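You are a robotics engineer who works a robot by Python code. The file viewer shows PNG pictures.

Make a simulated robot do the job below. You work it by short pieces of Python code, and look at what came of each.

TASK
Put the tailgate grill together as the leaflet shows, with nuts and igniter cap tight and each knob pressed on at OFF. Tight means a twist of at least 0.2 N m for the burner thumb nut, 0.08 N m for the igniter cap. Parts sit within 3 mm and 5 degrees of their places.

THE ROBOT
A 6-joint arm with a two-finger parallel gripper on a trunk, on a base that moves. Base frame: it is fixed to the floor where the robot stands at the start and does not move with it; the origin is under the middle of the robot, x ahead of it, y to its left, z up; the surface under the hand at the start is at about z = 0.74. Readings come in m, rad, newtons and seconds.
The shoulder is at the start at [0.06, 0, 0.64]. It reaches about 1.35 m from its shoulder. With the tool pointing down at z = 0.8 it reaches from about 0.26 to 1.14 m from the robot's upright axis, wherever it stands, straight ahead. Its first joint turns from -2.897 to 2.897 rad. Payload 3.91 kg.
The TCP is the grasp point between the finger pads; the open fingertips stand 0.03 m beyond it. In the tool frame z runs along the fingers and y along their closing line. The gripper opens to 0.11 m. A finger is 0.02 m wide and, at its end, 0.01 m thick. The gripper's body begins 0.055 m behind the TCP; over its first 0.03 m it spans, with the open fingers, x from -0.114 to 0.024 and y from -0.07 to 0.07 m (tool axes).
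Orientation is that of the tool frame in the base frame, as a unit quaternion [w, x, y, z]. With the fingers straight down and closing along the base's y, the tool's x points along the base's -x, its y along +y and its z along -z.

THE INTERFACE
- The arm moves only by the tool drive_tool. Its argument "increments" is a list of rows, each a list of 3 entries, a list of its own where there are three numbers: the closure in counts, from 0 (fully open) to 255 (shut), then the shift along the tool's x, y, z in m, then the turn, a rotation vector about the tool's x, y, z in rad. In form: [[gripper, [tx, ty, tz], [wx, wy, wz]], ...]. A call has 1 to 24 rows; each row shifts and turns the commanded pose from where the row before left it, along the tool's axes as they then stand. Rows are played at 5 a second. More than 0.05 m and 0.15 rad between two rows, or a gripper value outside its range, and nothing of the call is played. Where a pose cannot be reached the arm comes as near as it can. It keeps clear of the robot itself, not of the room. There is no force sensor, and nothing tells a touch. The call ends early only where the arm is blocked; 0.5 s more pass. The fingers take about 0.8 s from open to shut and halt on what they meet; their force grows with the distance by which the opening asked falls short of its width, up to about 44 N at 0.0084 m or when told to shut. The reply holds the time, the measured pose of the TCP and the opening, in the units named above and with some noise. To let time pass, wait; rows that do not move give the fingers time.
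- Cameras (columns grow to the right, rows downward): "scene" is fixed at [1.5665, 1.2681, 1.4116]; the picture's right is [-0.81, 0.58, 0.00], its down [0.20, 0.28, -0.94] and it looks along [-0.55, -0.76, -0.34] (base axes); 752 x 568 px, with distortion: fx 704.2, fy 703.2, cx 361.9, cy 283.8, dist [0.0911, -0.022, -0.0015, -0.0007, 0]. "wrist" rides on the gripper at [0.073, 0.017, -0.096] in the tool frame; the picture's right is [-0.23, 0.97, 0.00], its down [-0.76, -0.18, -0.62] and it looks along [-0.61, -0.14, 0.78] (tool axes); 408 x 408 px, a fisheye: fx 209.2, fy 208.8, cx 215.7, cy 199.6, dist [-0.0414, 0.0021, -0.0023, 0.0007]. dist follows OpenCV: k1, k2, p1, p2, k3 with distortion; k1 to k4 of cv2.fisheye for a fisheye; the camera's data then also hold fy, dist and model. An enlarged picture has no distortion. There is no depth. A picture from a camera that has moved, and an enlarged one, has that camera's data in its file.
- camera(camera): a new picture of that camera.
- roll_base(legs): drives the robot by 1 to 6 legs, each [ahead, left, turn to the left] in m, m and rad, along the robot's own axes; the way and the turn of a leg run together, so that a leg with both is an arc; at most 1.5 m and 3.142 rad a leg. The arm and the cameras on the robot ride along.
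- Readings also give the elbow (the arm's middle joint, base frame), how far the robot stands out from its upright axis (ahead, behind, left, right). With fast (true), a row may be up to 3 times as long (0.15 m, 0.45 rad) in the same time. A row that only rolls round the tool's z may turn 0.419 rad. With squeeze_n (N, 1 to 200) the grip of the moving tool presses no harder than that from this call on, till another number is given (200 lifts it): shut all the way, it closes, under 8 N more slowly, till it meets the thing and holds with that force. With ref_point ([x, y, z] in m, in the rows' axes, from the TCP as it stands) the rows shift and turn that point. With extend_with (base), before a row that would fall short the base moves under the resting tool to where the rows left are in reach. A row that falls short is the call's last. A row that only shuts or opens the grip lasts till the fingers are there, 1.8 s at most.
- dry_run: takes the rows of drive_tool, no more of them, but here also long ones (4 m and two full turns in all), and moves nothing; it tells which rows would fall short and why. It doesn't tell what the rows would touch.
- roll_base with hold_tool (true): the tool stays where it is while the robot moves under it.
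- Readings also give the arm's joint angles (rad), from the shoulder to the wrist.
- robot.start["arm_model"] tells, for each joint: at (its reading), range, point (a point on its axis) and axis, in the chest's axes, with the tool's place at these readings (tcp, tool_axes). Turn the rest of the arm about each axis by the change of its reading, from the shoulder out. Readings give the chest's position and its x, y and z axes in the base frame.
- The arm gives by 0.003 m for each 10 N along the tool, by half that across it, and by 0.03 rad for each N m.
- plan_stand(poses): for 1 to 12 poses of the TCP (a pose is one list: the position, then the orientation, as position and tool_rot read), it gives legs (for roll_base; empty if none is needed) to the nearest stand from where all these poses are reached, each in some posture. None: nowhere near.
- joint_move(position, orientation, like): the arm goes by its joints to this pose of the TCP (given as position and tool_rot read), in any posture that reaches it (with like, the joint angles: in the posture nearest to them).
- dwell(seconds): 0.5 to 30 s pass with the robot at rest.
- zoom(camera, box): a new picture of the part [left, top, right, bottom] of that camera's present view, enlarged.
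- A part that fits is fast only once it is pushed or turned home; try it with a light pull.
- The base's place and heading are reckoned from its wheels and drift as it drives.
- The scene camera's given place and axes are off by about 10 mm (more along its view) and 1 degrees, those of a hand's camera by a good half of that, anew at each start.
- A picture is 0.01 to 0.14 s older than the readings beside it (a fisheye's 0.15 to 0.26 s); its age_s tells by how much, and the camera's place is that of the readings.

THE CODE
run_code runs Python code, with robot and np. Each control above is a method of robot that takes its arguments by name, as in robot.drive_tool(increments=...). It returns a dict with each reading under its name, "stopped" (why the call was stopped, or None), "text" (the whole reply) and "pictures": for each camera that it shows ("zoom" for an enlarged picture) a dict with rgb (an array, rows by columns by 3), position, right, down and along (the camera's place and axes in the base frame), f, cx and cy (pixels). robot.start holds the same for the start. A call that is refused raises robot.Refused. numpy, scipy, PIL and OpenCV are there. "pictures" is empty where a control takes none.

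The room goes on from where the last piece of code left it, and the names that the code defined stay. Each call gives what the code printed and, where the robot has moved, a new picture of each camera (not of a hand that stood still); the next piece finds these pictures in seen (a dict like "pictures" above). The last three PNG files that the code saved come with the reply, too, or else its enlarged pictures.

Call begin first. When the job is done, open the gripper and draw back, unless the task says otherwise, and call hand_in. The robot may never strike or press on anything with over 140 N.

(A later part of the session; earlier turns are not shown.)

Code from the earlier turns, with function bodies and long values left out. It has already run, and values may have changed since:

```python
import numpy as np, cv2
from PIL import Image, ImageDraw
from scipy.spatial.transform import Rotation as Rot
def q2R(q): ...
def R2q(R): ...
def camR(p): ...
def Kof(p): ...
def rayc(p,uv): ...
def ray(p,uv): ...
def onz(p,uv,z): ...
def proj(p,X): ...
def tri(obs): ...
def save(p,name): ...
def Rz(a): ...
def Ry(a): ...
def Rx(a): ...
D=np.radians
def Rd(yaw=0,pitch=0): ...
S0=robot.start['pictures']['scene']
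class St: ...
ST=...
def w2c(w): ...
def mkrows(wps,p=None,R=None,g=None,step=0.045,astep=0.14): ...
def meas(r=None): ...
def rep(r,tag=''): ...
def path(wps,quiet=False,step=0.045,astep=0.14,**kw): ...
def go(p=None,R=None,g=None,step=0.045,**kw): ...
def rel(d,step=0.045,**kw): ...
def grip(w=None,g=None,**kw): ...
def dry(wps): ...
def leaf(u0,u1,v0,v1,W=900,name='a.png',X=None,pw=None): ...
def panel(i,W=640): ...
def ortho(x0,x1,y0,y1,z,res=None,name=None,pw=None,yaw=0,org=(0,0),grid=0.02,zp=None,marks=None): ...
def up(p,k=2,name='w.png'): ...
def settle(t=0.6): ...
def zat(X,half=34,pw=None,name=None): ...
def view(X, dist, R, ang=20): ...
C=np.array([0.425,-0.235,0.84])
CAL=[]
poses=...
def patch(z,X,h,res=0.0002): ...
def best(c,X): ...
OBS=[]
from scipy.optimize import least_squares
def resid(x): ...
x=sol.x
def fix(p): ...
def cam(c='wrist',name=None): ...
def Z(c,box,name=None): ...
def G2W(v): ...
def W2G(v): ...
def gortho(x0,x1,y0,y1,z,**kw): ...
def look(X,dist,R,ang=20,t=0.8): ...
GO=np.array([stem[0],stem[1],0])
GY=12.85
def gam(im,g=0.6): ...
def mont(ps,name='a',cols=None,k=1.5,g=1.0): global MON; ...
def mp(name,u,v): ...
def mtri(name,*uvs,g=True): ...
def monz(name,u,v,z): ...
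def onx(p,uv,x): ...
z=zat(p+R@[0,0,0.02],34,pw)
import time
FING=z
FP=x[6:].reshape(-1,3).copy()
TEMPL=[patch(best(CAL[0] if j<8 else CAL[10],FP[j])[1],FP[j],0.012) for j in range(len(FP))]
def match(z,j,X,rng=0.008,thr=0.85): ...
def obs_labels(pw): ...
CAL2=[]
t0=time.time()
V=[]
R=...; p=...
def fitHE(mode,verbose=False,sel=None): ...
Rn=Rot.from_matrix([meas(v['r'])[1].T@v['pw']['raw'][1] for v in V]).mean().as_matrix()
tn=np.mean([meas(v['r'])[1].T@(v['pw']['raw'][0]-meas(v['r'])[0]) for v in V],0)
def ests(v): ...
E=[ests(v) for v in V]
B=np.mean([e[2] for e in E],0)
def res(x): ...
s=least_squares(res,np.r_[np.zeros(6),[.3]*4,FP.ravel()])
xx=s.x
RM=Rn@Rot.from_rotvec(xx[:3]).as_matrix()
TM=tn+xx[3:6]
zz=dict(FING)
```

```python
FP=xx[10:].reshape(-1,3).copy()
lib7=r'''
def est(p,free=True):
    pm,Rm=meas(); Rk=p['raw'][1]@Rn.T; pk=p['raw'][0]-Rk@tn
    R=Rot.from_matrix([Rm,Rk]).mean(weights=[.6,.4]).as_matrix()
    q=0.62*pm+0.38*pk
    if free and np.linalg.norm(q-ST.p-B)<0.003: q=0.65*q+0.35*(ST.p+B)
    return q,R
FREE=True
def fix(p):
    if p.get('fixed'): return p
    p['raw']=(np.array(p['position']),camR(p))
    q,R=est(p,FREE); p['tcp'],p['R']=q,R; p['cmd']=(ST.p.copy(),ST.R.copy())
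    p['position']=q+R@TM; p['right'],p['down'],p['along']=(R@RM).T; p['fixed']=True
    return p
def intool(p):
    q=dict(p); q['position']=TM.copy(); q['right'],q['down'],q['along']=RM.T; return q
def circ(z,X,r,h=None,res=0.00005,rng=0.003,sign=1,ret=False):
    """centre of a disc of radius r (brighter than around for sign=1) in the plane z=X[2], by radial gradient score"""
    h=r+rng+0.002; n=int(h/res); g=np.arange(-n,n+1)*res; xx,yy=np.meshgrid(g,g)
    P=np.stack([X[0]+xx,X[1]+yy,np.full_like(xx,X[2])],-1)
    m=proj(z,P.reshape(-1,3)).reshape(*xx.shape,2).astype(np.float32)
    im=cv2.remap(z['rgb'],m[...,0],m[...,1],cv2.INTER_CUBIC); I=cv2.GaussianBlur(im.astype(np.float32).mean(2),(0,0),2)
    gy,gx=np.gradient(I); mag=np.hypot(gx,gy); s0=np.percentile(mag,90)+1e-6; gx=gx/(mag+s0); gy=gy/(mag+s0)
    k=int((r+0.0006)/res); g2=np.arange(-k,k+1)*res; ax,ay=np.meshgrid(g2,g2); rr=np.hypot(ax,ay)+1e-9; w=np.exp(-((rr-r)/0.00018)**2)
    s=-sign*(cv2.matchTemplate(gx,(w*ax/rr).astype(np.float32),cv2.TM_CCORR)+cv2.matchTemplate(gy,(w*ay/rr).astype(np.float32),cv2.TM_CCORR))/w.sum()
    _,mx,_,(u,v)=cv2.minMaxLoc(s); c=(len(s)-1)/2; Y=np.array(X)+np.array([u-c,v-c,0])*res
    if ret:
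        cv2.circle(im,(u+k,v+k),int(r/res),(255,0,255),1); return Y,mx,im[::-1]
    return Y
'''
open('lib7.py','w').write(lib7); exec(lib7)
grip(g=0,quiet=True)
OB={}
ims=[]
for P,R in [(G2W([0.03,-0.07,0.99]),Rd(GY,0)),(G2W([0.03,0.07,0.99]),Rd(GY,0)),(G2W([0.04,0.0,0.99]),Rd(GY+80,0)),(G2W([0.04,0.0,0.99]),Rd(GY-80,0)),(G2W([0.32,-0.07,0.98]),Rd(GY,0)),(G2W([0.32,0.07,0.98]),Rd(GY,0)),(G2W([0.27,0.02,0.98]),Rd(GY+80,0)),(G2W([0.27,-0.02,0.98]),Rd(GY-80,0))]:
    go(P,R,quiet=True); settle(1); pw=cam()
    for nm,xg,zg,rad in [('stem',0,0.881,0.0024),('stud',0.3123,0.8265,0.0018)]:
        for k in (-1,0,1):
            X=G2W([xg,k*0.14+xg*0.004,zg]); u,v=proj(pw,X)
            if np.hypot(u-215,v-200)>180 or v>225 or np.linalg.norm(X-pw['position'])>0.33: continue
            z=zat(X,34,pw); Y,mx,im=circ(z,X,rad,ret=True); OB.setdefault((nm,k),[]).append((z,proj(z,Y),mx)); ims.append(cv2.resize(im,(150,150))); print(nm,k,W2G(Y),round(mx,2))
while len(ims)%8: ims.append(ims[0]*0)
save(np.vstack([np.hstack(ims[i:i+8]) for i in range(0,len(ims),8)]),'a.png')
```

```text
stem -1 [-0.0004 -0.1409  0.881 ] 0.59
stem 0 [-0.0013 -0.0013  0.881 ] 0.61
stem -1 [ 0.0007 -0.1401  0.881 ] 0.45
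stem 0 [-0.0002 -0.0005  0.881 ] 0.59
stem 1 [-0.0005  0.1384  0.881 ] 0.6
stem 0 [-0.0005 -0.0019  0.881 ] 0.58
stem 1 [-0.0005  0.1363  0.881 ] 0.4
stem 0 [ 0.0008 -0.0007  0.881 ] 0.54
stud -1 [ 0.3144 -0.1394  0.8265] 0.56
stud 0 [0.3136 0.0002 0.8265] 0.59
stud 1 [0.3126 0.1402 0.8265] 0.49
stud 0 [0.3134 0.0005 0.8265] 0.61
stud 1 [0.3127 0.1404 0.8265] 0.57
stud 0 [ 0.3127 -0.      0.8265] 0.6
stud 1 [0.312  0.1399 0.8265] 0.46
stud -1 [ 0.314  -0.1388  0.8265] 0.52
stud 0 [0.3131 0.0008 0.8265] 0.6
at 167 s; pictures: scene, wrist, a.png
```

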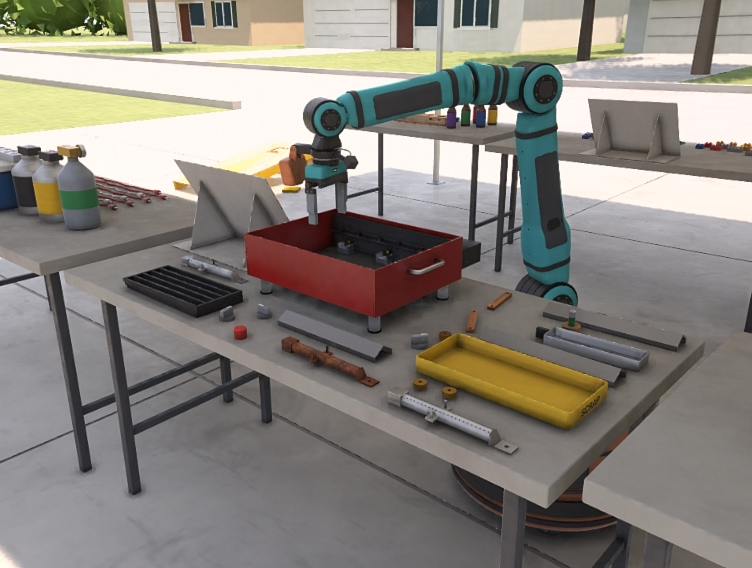

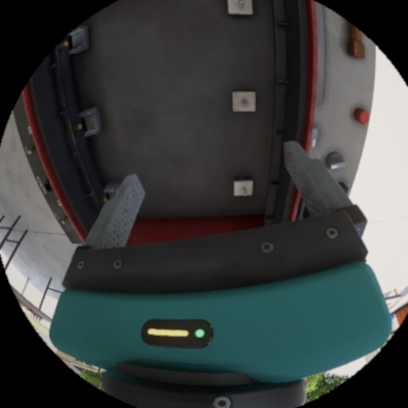

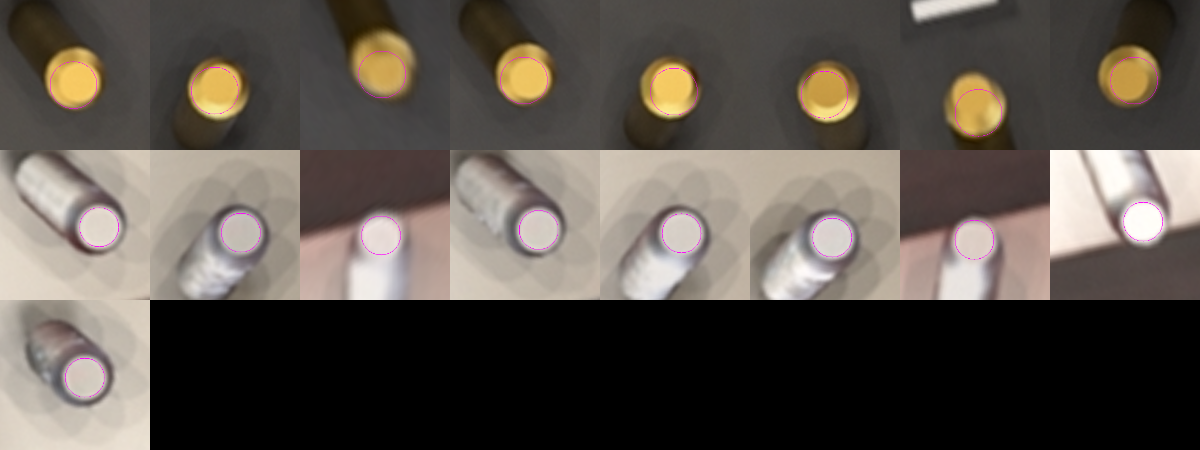

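```python
PT={}
for (nm,k),o in OB.items():
    if nm=='stem': o=[(z,proj(z,circ(z,G2W([0,k*.14,0.881]),0.003)),m) for z,uv,m in o]
    X,e=tri([(z,uv) for z,uv,m in o]); PT[nm,k]=X; print(nm,k,W2G(X),e)
def rs(x):
    return np.concatenate([(np.array([x[0],x[1],0])+Rz(x[2])@[0 if nm=='stem' else x[3],k*.14,0]-X)[:2] for (nm,k),X in PT.items()])*1e3
s=least_squares(rs,[GO[0],GO[1],D(GY),.313]); print(s.x,np.degrees(s.x[2]),s.fun)
GO=np.array([s.x[0],s.x[1],0]); GY=np.degrees(s.x[2]); XS=s.x[3]
path([(G2W([0.25,0.0,1.05]),Rd(GY,0)),(G2W([0.15,0.35,1.05]),Rd(GY+40,0))],quiet=True)
H=G2W([0.13,0.50,0.76]); T=[]
pw=look(G2W([0.125,0.58,0.76]),0.26,Rd(GY+20,0),ang=15); T.append(zat(H,40,pw)); T.append(zat(G2W([0.12,0.69,0.76]),40,pw))
pw=look(H,0.24,Rd(GY+92,10),ang=15); T.append(zat(H,40,pw)); T.append(zat(G2W([0.12,0.69,0.76]),40,pw))
ims=[gortho(0.09,0.18,0.46,0.55,0.765,zp=T[i],pw=pw,res=0.00015,grid=0.01) for i in (0,2)]+[gortho(0.08,0.17,0.64,0.73,0.765,zp=T[i],pw=pw,res=0.00015,grid=0.01) for i in (1,3)]
save(np.vstack([np.hstack([i[:598,:598] for i in ims[:2]]),np.hstack([i[:598,:598] for i in ims[2:]])]),'b.png')
```

```text
stem -1 [ 0.0008 -0.1411  0.879 ] [0.6, 0.6]
stem 0 [-0.0001 -0.0009  0.8788] [0.5, 0.5, 0.1, 0.1]
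stem 1 [-0.0005  0.1393  0.8788] [0.2, 0.2]
stud -1 [ 0.3144 -0.1396  0.8256] [0.3, 0.3]
stud 0 [0.3134 0.0004 0.8254] [0.4, 0.3, 0.5, 0.3]
stud 1 [0.3126 0.1405 0.8259] [0.2, 0.3, 0.4]
[ 0.4235 -0.1902  0.2289  0.3134] 13.117814789511167 [-0.1334  0.1122  0.1694 -0.0553  0.0163 -0.2812 -0.2661  0.0802 -0.0078  0.1343  0.2216  0.0097]
 t=174.5 p [0.4198 0.405  0.9181] err mm [-1.  -0.7  3. ] rot err deg [ 0.11  0.03 -0.02] w 0.1099 
 t=178.0 p [0.4424 0.3157 0.8994] err mm [ 0.  -0.5  3.5] rot err deg [ 0.17 -0.16 -0.05] w 0.1099
at 179 s; pictures: scene, wrist, b.png
```

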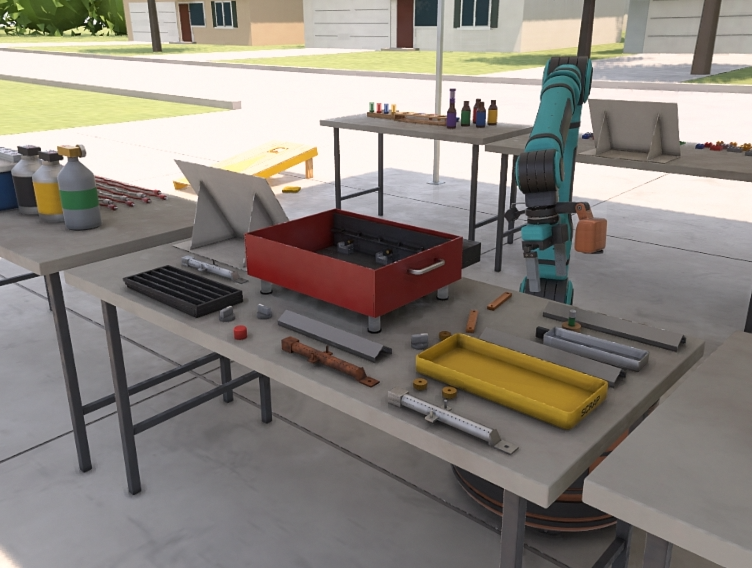

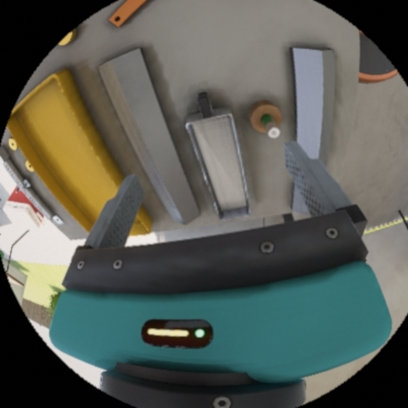

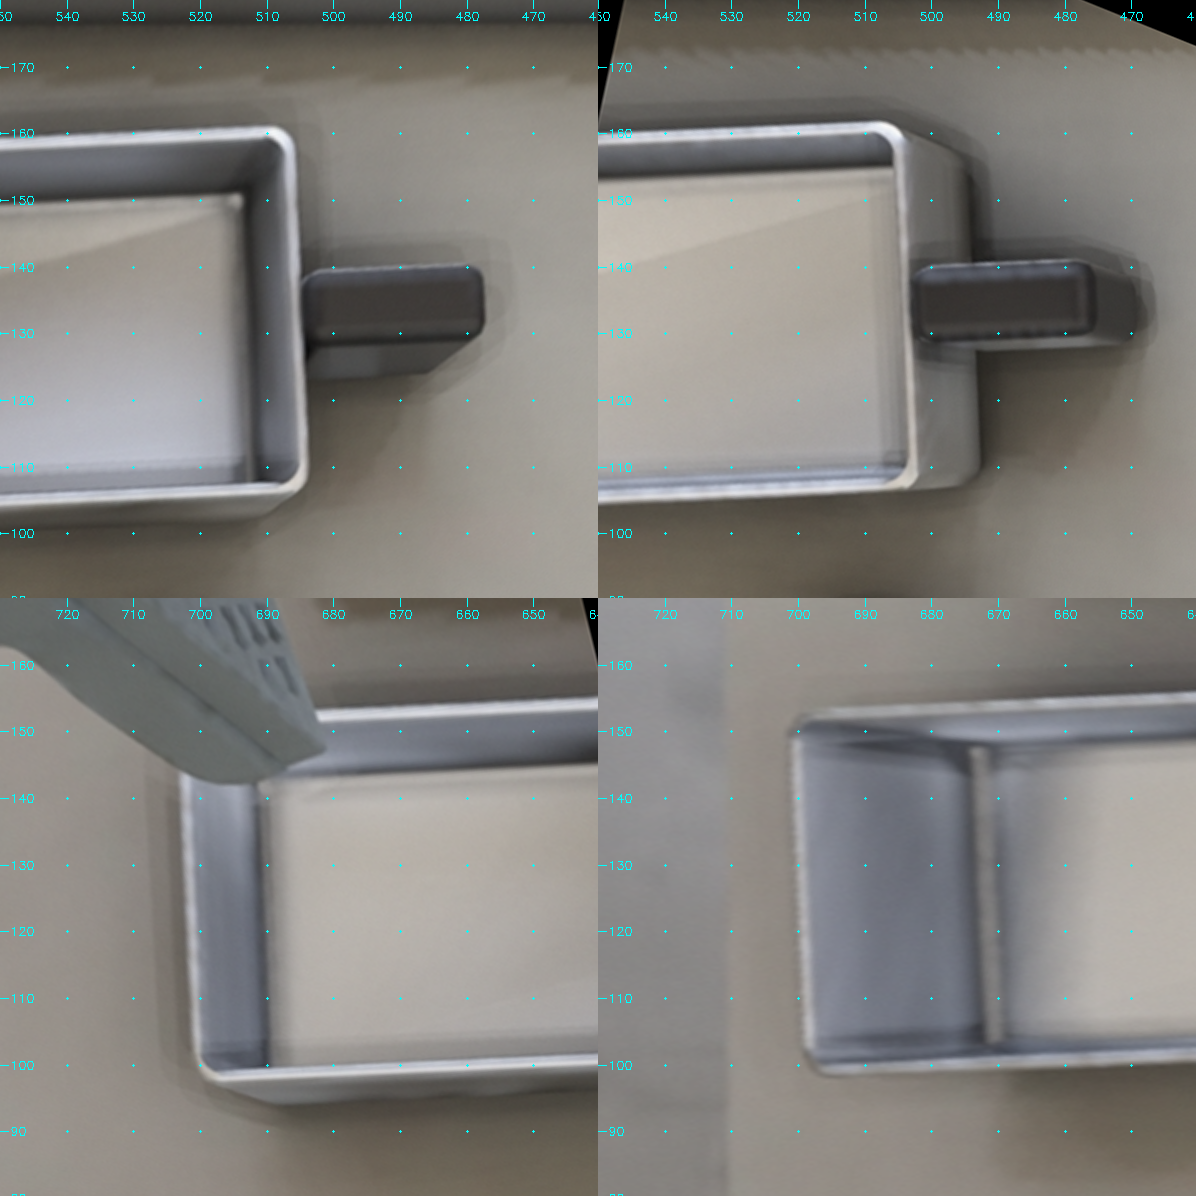

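```python
for pit in (35,30):
    Rg=Rd(GY+92.45,pit); Ri=Rd(GY,pit)
    tip=G2W([0.1345,0.493,0.7485]); Pg=tip-0.03*Rg[:,2]; print(W2G(Pg))
    dry([(Pg+[0,0,0.06],Rg),(Pg,Rg),(Pg+[0,0,0.22],Rg),(G2W([0.0,0.15,1.02]),Rd(GY+40,pit)),(G2W([-0.15,-0.03,1.02]),Ri),(G2W([-0.29,0,1.0]),Ri),(G2W([-0.29,0,0.9]),Ri),(G2W([-0.29,0,0.786]),Ri),(G2W([-0.2,0,0.786]),Ri),(G2W([-0.07,0,0.786]),Ri)])
z=CAL[1]['zs'][0]; 
print(W2G(onz(z,(200,101),0.865)))
```

```text
[0.1352 0.4758 0.7731]
every row is in reach
[0.1351 0.478  0.7745]
every row is in reach
[-0.0366  0.0195  0.865 ]
at 179 s; pictures: scene, wrist
```

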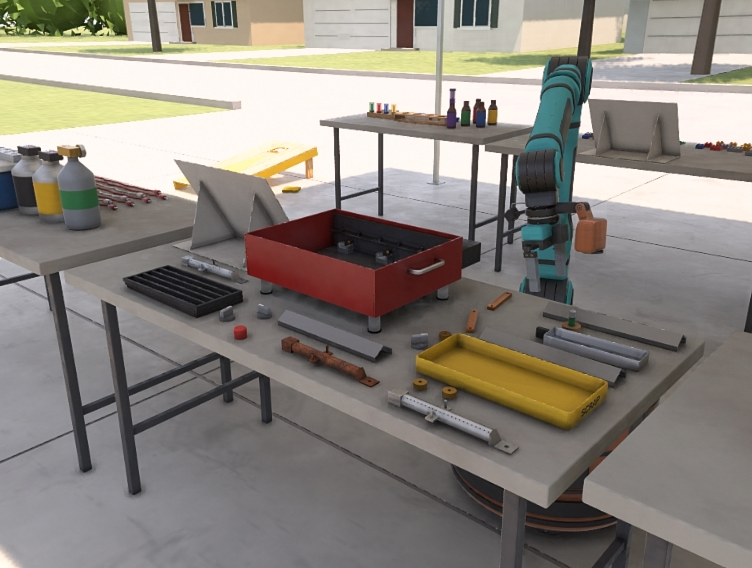

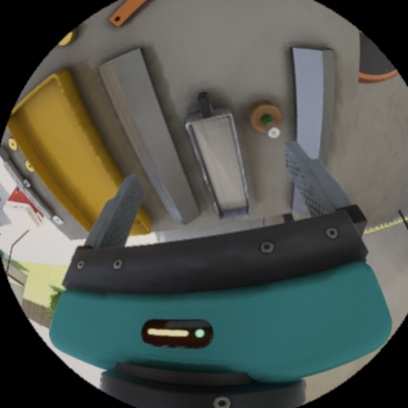

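```python
lib8=r'''
BI=np.array([0,-0.0004,0.0025])
def gox(P,R=None,g=None,step=0.045,t=0.8,upd=0.5,quiet=False,**kw):
    """go so that the true TCP is at P (bias compensated); returns a wrist picture"""
    global BI
    go(np.array(P)-BI,R,g,step=step,quiet=True,**kw); settle(t); pw=cam()
    pm,Rm=meas(); Rk=pw['raw'][1]@Rn.T; pk=pw['raw'][0]-Rk@tn; q=0.62*pm+0.38*pk
    if not quiet: print('t=%.0f'%ST.last['clock'],'G',W2G(q),'err mm (G)',np.round((q-P)@Rz(D(GY))*1000,1),'rot',np.round(np.degrees(Rot.from_matrix(pw['R']@ST.R.T).as_rotvec())@Rz(D(GY)),2),'w %.4f'%ST.last['gripper_width'])
    if upd: BI=(1-upd)*BI+upd*(q-ST.p)
    return pw
def sz(X,half=40,name=None):
    u,v=proj(S0,X); return Z('scene',[u-half*4/3,v-half,u+half*4/3,v+half],name)
def mark(z,pts,name=None,k=2,g=1.0):
    im=cv2.resize(gam(z['rgb'],g),None,fx=k,fy=k,interpolation=cv2.INTER_CUBIC)
    for X in pts:
        u,v=proj(z,X); cv2.drawMarker(im,(int(k*(u+.5)),int(k*(v+.5))),(255,0,255),cv2.MARKER_CROSS,14,1,cv2.LINE_AA)
    if name: save(im,name+'.png')
    return im
'''
open('lib8.py','w').write(lib8); exec(lib8)
Rg=Rd(GY+92.45,35); tip=G2W([0.1345,0.493,0.7485]); Pg=tip-0.03*Rg[:,2]
pw=gox(Pg-0.06*Rg[:,2]+[0,0,0.02],Rg,w2c(0.032))
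pw=gox(Pg-0.03*Rg[:,2],Rg,step=0.02)
pw=gox(Pg,Rg,step=0.01)
zat(tip,50,pw,'a'); sz(tip,30,'b');
```

```text
t=182 G [0.1353 0.4413 0.8428] err mm (G) [-1.4 -0.1  0.6] rot [ 0.22 -0.11 -0.13] w 0.0323
t=184 G [0.136  0.4592 0.7973] err mm (G) [-0.   0.6 -0.4] rot [ 0.18 -0.09 -0.17] w 0.0323
t=186 G [0.1345 0.4763 0.7724] err mm (G) [-0.7  0.5 -0.7] rot [ 0.1   0.07 -0.04] w 0.0323
at 186 s; pictures: scene, wrist, a.png, b.png
```

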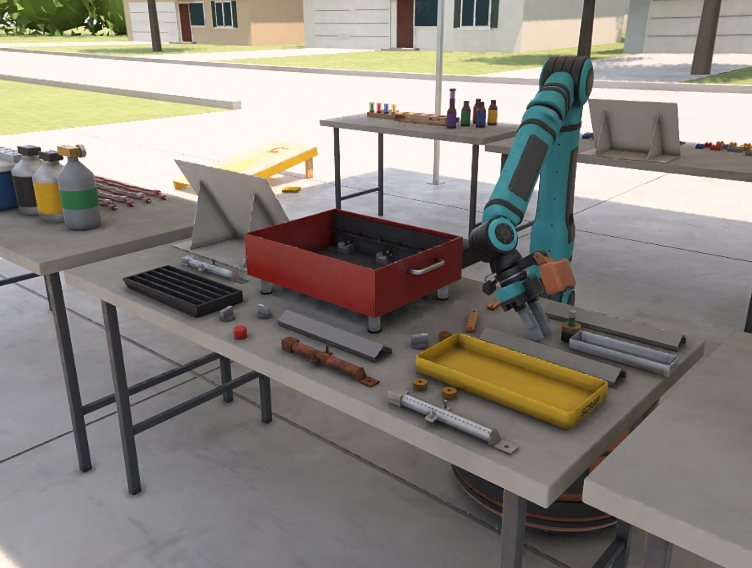

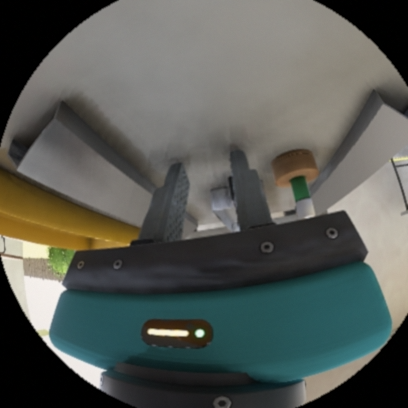

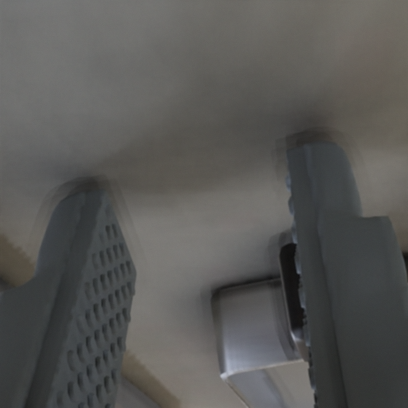

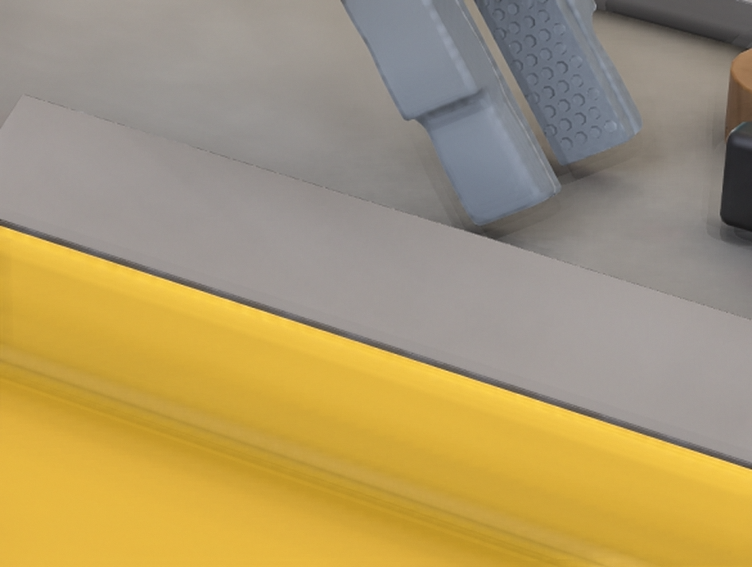

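```python
import os,glob
fs=sorted([f for f in glob.glob('*.png') if f[0].isdigit()],key=os.path.getmtime)[-16:]; print(fs)
ws=[f for f in fs if 'wrist' in f]; ss=[f for f in fs if 'scene' in f]
save(np.hstack([np.array(Image.open(f).convert('RGB')) for f in ws[-6:]][:4]),'a.png')
if ss: save(np.hstack([cv2.resize(np.array(Image.open(f).convert('RGB'))[220:400,460:700],None,fx=2,fy=2) for f in ss[-4:]]),'b.png')
```

```text
[]
Traceback (most recent call last):
  File "code30", line 4, in <module>
    save(np.hstack([np.array(Image.open(f).convert('RGB')) for f in ws[-6:]][:4]),'a.png')
         ~~~~~~~~~^^^^^^^^^^^^^^^^^^^^^^^^^^^^^^^^^^^^^^^^^^^^^^^^^^^^^^^^^^^^^^^
ValueError: need at least one array to concatenate
at 186 s; pictures: none, as the robot has not moved
```

```python
LOG=[]
_cam=cam
def cam(c='wrist',name=None):
    p=_cam(c,name); LOG.append(p); del LOG[:-60]; return p
z=sz(G2W([0.13,0.5,0.82]),70,'c')
go(ST.p+[0,0,0.03],step=0.02,quiet=True)
pw=gox(G2W([0.13,0.50,0.92]),Rd(GY+92,10),0)
gortho(-0.08,0.28,0.40,0.80,0.763,name='a',pw=pw); up(pw)
```

```text
t=189 G [0.13   0.4999 0.921 ] err mm (G) [ 0.  -0.1  1. ] rot [-0.01  0.19  0.07] w 0.1103
at 189 s; pictures: scene, wrist, c.png, a.png, w.png
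```

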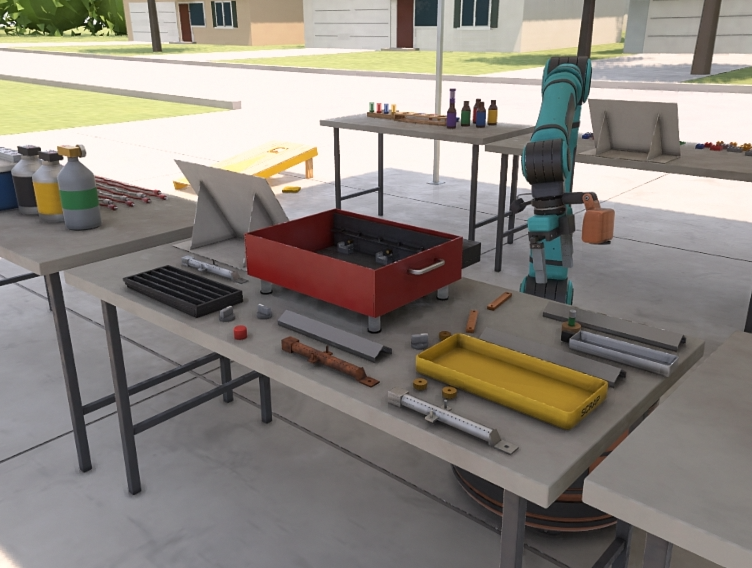

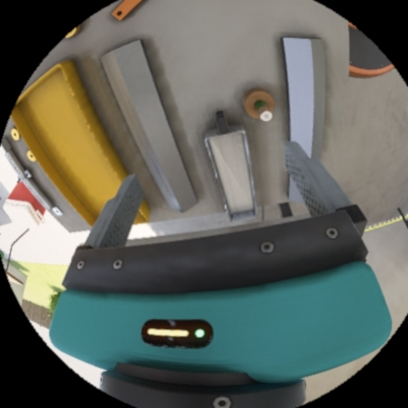

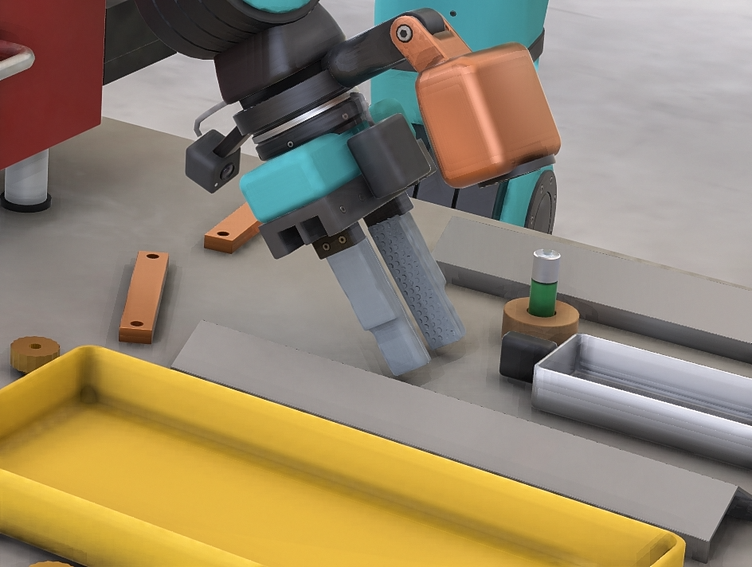

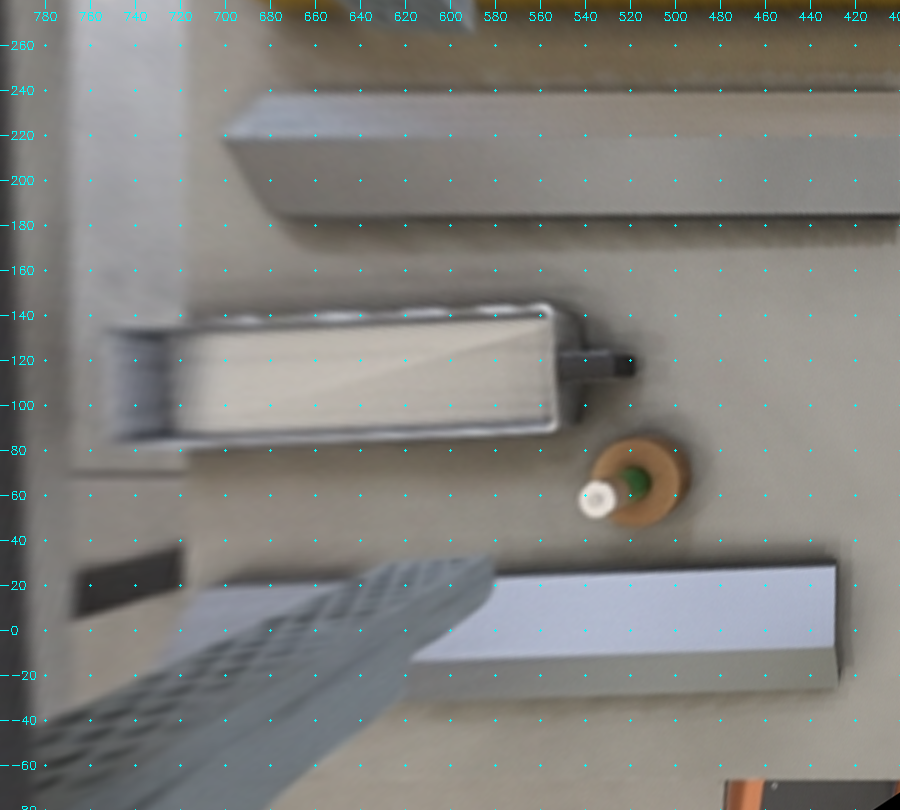

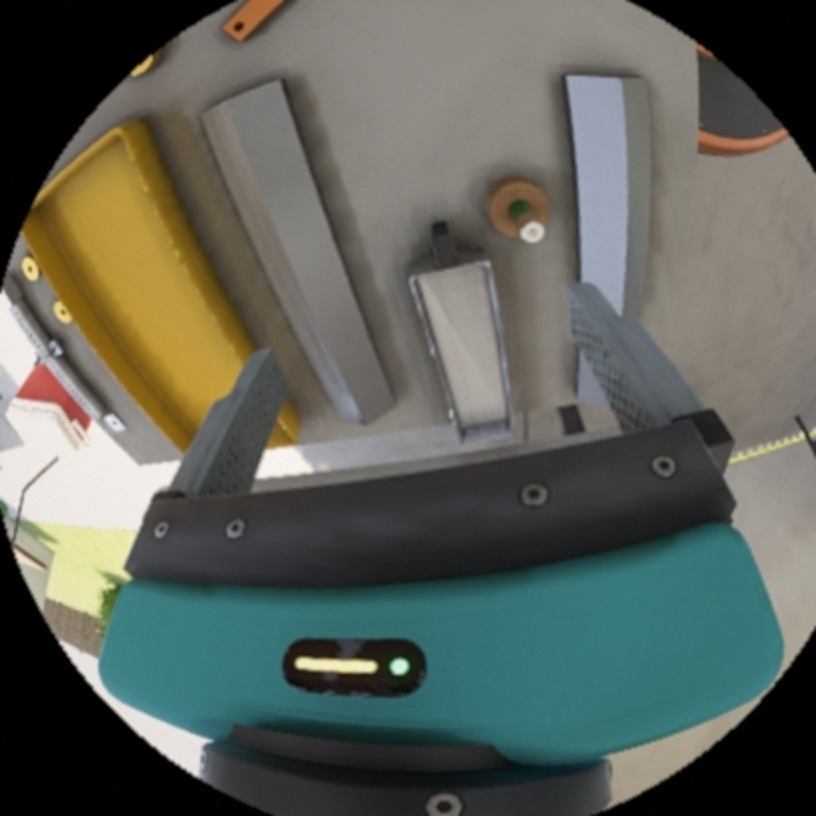

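```python
H=G2W([0.118,0.55,0.76]); T=[]
T.append(zat(H,40,pw)); T.append(zat(G2W([0.11,0.74,0.76]),40,pw))
pw=look(G2W([0.115,0.62,0.76]),0.26,Rd(GY+30,0),ang=15); T.append(zat(H,40,pw)); T.append(zat(G2W([0.11,0.74,0.76]),40,pw))
ims=[gortho(0.07,0.16,0.51,0.60,0.7635,zp=T[i],pw=pw,res=0.00015,grid=0.01) for i in (0,2)]+[gortho(0.06,0.15,0.68,0.77,0.7635,zp=T[i],pw=pw,res=0.00015,grid=0.01) for i in (1,3)]
save(np.vstack([np.hstack([i[:598,:598] for i in ims[:2]]),np.hstack([i[:598,:598] for i in ims[2:]])]),'b.png')
```

```text
t=190.9 p [0.3995 0.4433 0.9167] err mm [-1.9 -0.3  1.6] rot err deg [-0.08  0.21  0.06] w 0.1103
at 192 s; pictures: scene, wrist, b.png
```

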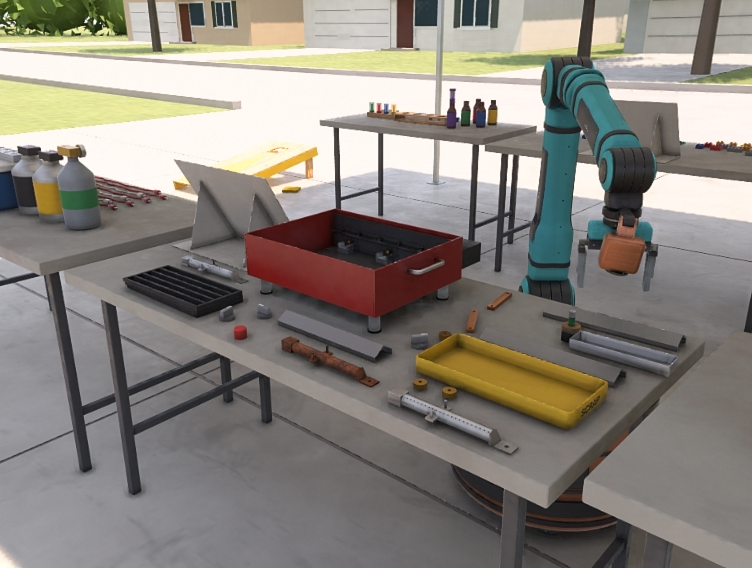

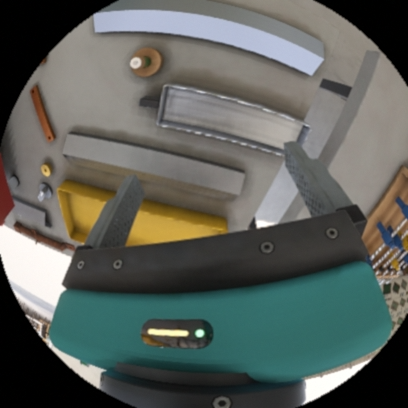

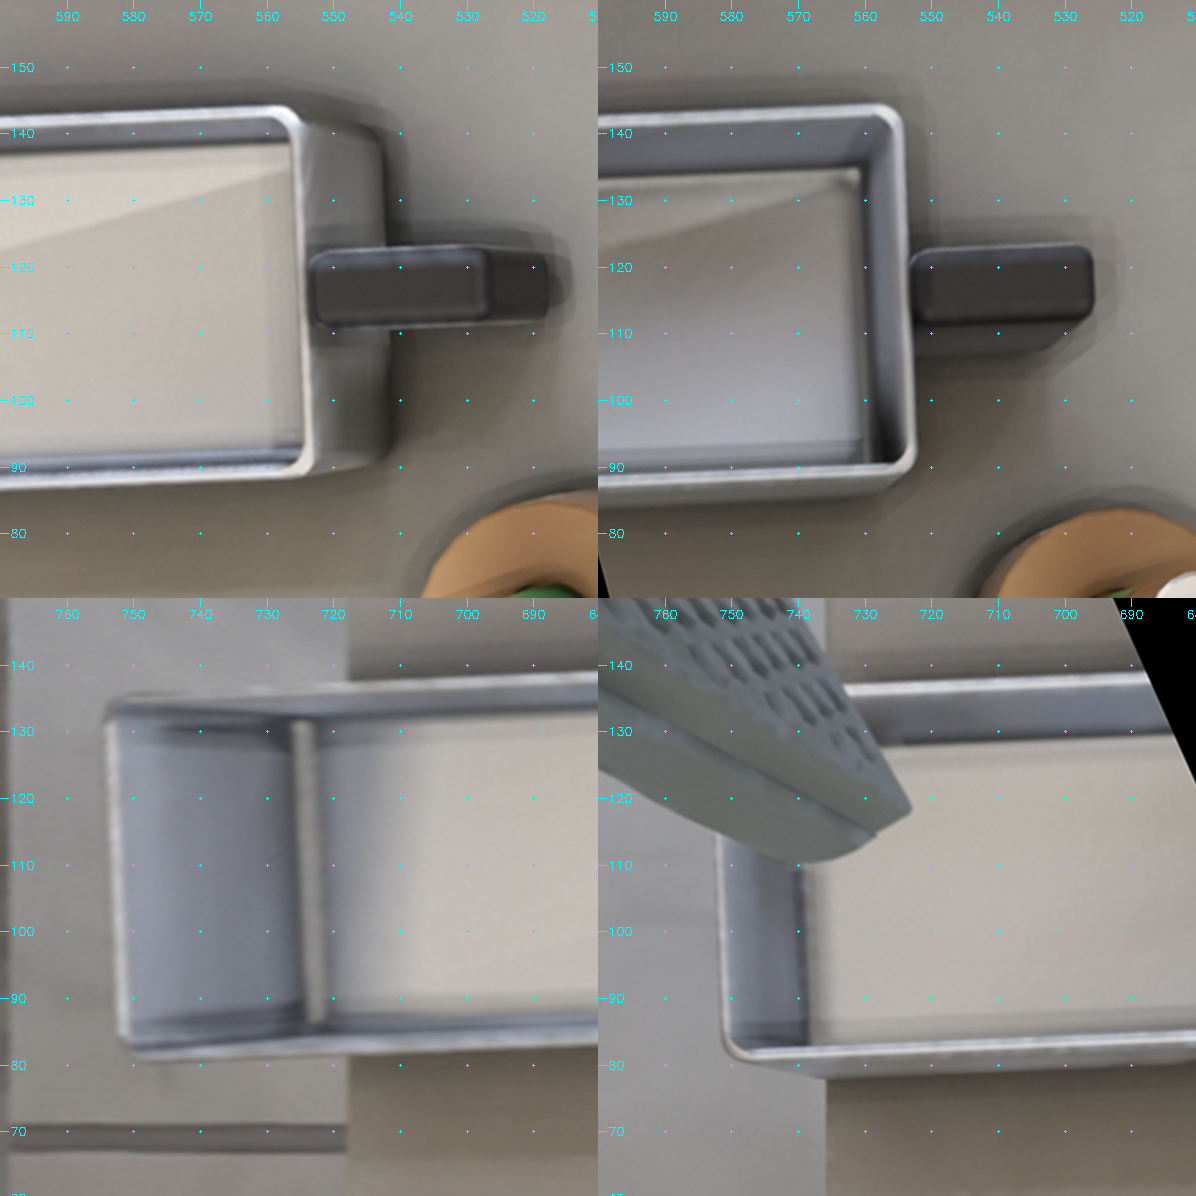

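```python
Rg=Rd(GY+92.5,35); tip=G2W([0.1172,0.5415,0.7487]); Pg=tip-0.03*Rg[:,2]
pw=gox(Pg-0.06*Rg[:,2]+[0,0,0.02],Rg,w2c(0.028)); z1=zat(tip,45,pw)
pw=gox(Pg-0.03*Rg[:,2],Rg,step=0.02); z2=zat(tip,45,pw)
mont([mark(z,[tip],k=1) for z in (z1,z2)],'a'); sz(tip+[0,0,.03],50,'b');
```

```text
t=195 G [0.1198 0.4897 0.8409] err mm (G) [ 0.4 -0.2 -1.5] rot [ 0.27 -0.14  0.13] w 0.0286
t=197 G [0.1184 0.5068 0.7983] err mm (G) [-0.3 -0.3  0.5] rot [-0.11  0.26  0.12] w 0.0286
at 197 s; pictures: scene, wrist, a.png, b.png
```

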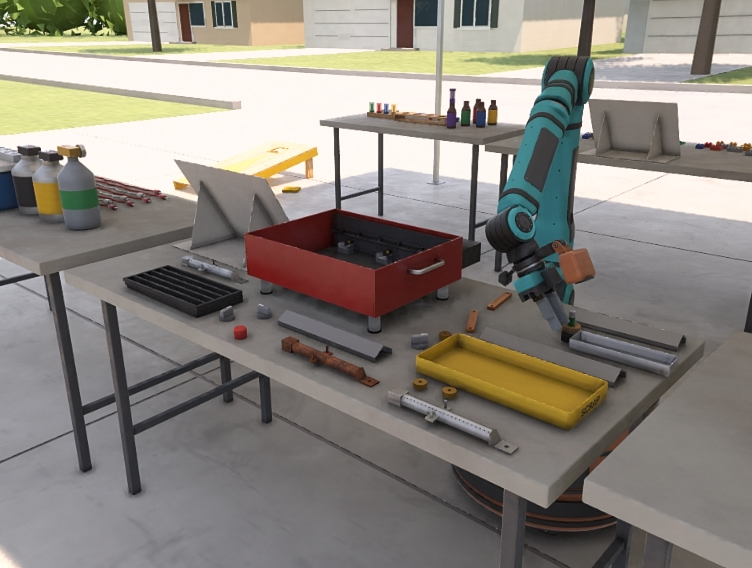

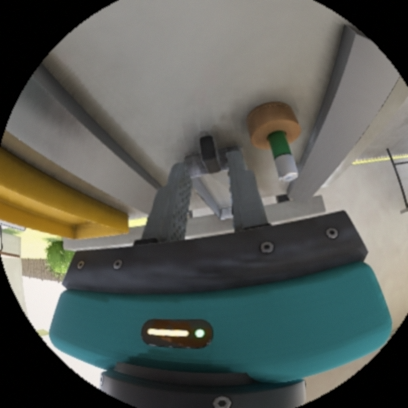

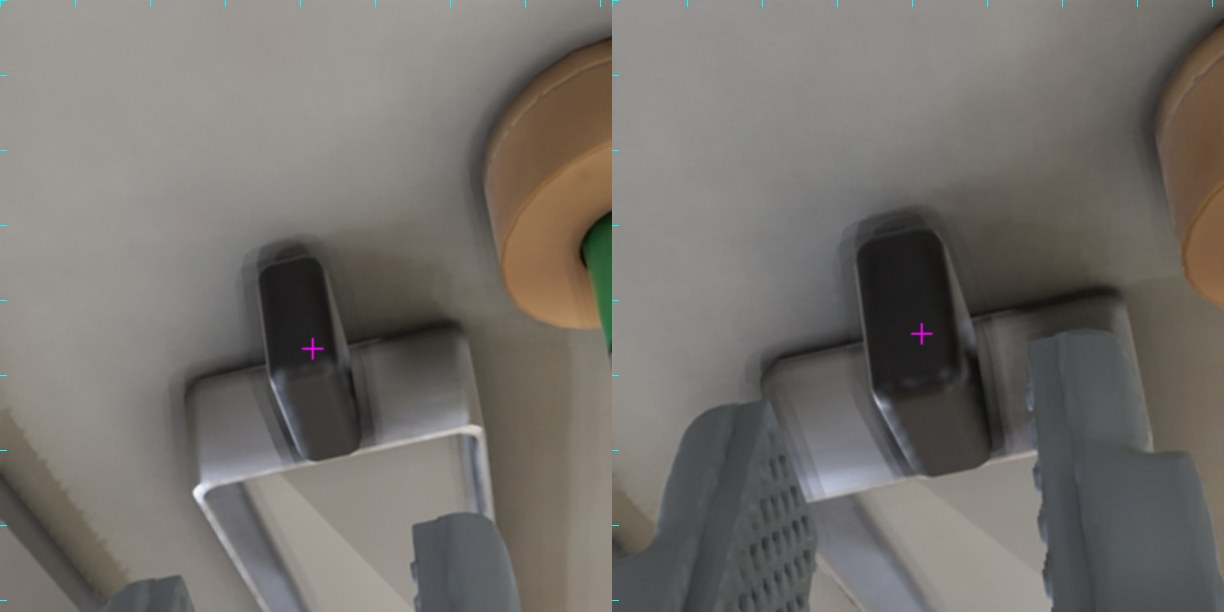

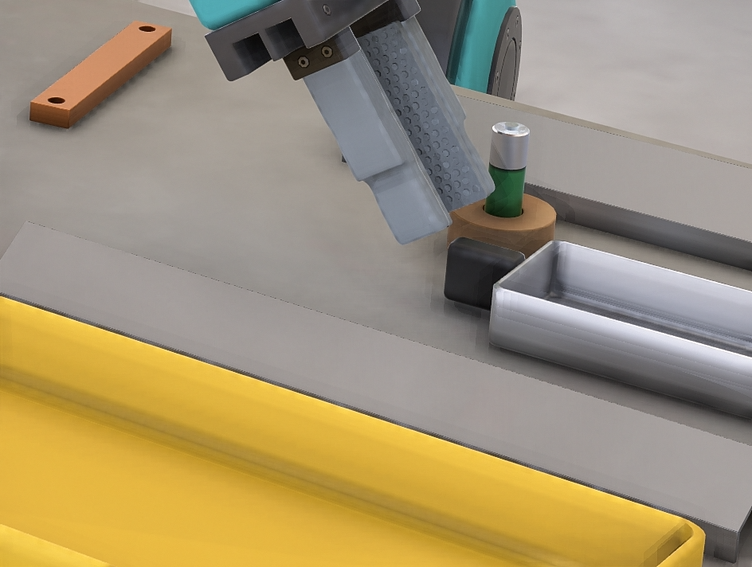

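```python
pw=gox(Pg,Rg,step=0.008); zat(tip,45,pw,'a'); sz(tip+[0,0,.03],50,'b');
```

```text
t=199 G [0.1164 0.525  0.7735] err mm (G) [-1.6  0.7  0.2] rot [-0.09  0.27  0.15] w 0.0286
at 199 s; pictures: scene, wrist, a.png, b.png
```

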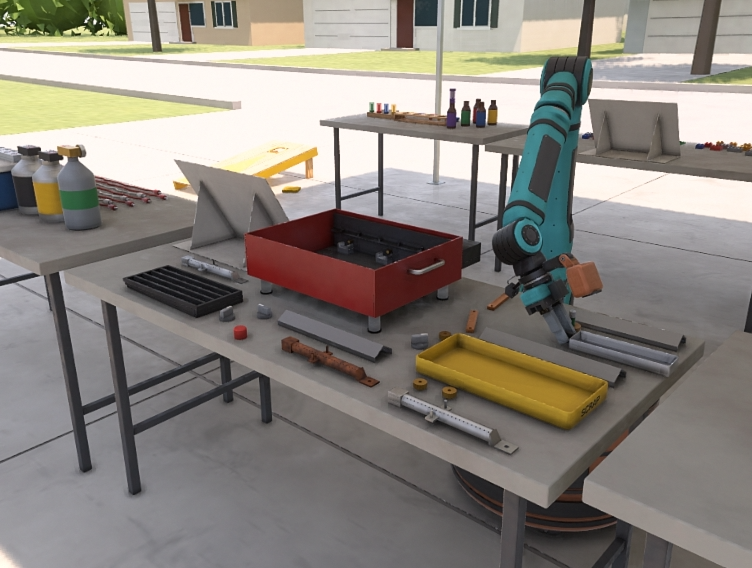

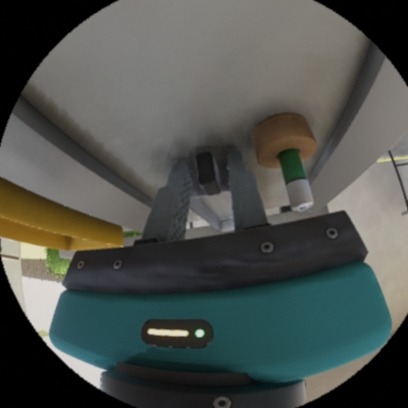

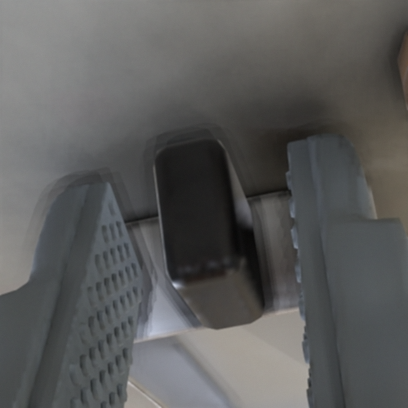

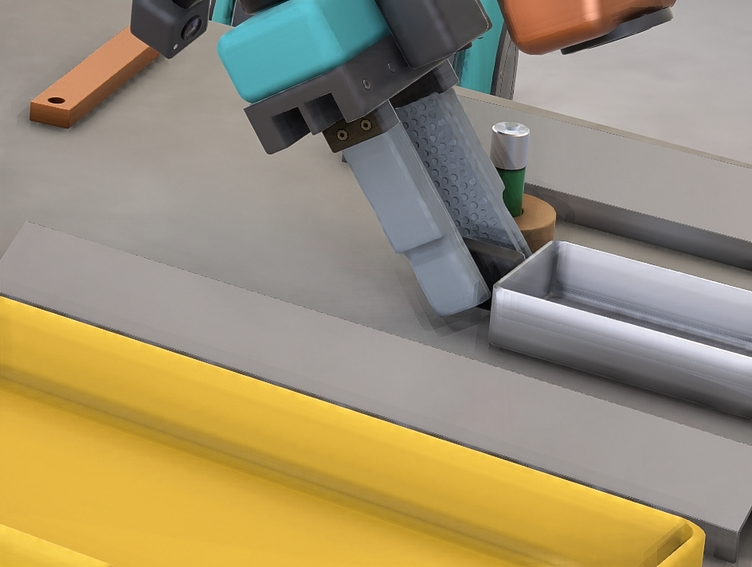

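```python
grip(g=255,squeeze_n=200); settle(); pw=cam(); GR=(pw['tcp'].copy(),pw['R'].copy()); print(W2G(GR[0])); z1=Z('wrist',[175,160,255,240])
rel([0,0,0.03],step=0.01); settle(); pw=cam(); z2=Z('wrist',[175,160,255,240]); mont([z1,z2],'a'); sz(G2W([0.11,0.63,0.79]),70,'b');
```

```text
t=199.7 p [0.418  0.347  0.7737] err mm [-2.4 -0.6  2.7] rot err deg [0.21 0.03 0.06] w 0.0112 
[0.1171 0.5245 0.7733]
 t=201.4 p [0.4189 0.3476 0.8033] err mm [-1.5 -0.   2.3] rot err deg [-0.2   0.02  0.16] w 0.0111
at 202 s; pictures: scene, wrist, a.png, b.png
```

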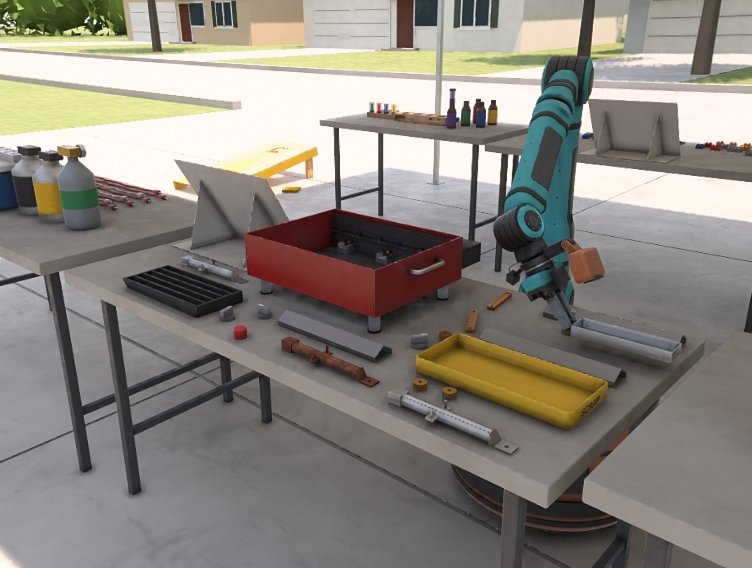

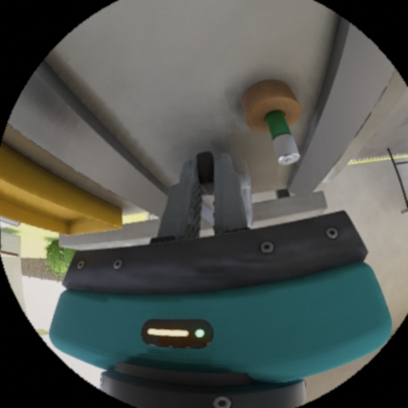

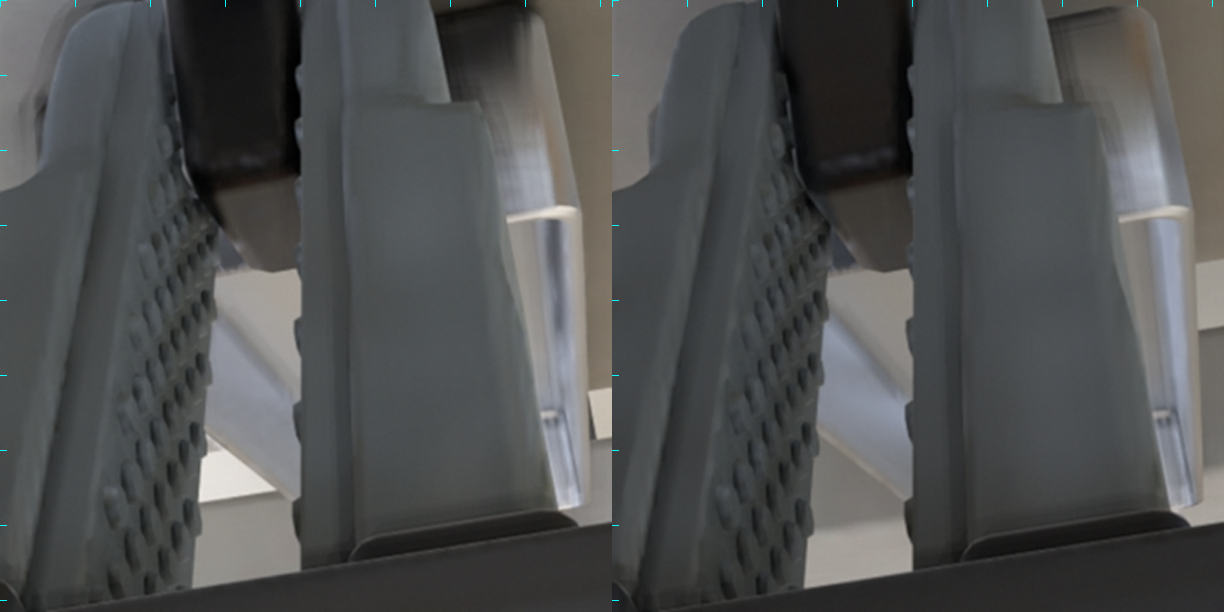

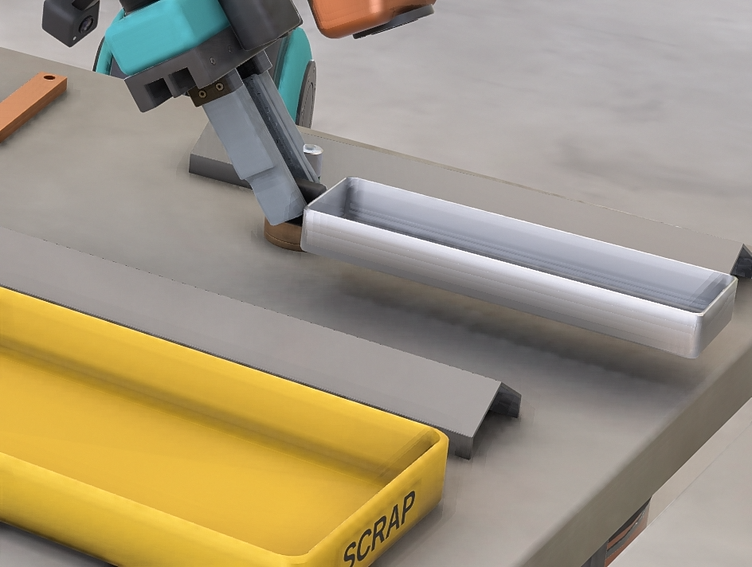

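```python
Ri=Rd(GY,35)
path([(ST.p+[0,0,0.20],Rg),(G2W([0.0,0.15,1.02]),Rd(GY+40,35)),(G2W([-0.15,-0.03,1.02]),Ri),(G2W([-0.29,0,1.0]),Ri)],step=0.035,astep=0.1)
pw=gox(G2W([-0.29,0,0.85]),Ri,step=0.03)
pw=gox(G2W([-0.29,0,0.788]),Ri,step=0.02)
pw=gox(G2W([-0.235,0,0.788]),Ri,step=0.02)
z=Z('wrist',[165,140,275,250]); 
mark(z,[G2W(v) for v in [(0.006,0.0366,0.751),(0.006,-0.0366,0.751),(0.006,0.0366,0.770),(0.006,-0.0366,0.77),(-0.007,0.0275,0.778),(-0.007,0.0275,0.754)]],'a',g=.7); print(ST.last['joint angles'])
```

```text
t=209.5 p [ 0.142  -0.2565  1.0027] err mm [ 0.9 -0.5  2.7] rot err deg [-0.14 -0.06 -0.03] w 0.0111 
t=212 G [-0.2894 -0.0005  0.8505] err mm (G) [ 0.6 -0.5  0.5] rot [-0.07 -0.04  0.06] w 0.0111
t=214 G [-0.2904 -0.0017  0.788 ] err mm (G) [-0.4 -1.7 -0. ] rot [-0.03 -0.02  0.09] w 0.0111
t=216 G [-0.2342 -0.0004  0.7895] err mm (G) [ 0.8 -0.4  1.5] rot [-0.07  0.    0.1 ] w 0.0111
[1.496, -0.466, 0.0, 2.56, 0.646, 1.232, -2.005]
at 216 s; pictures: scene, wrist, a.png
```

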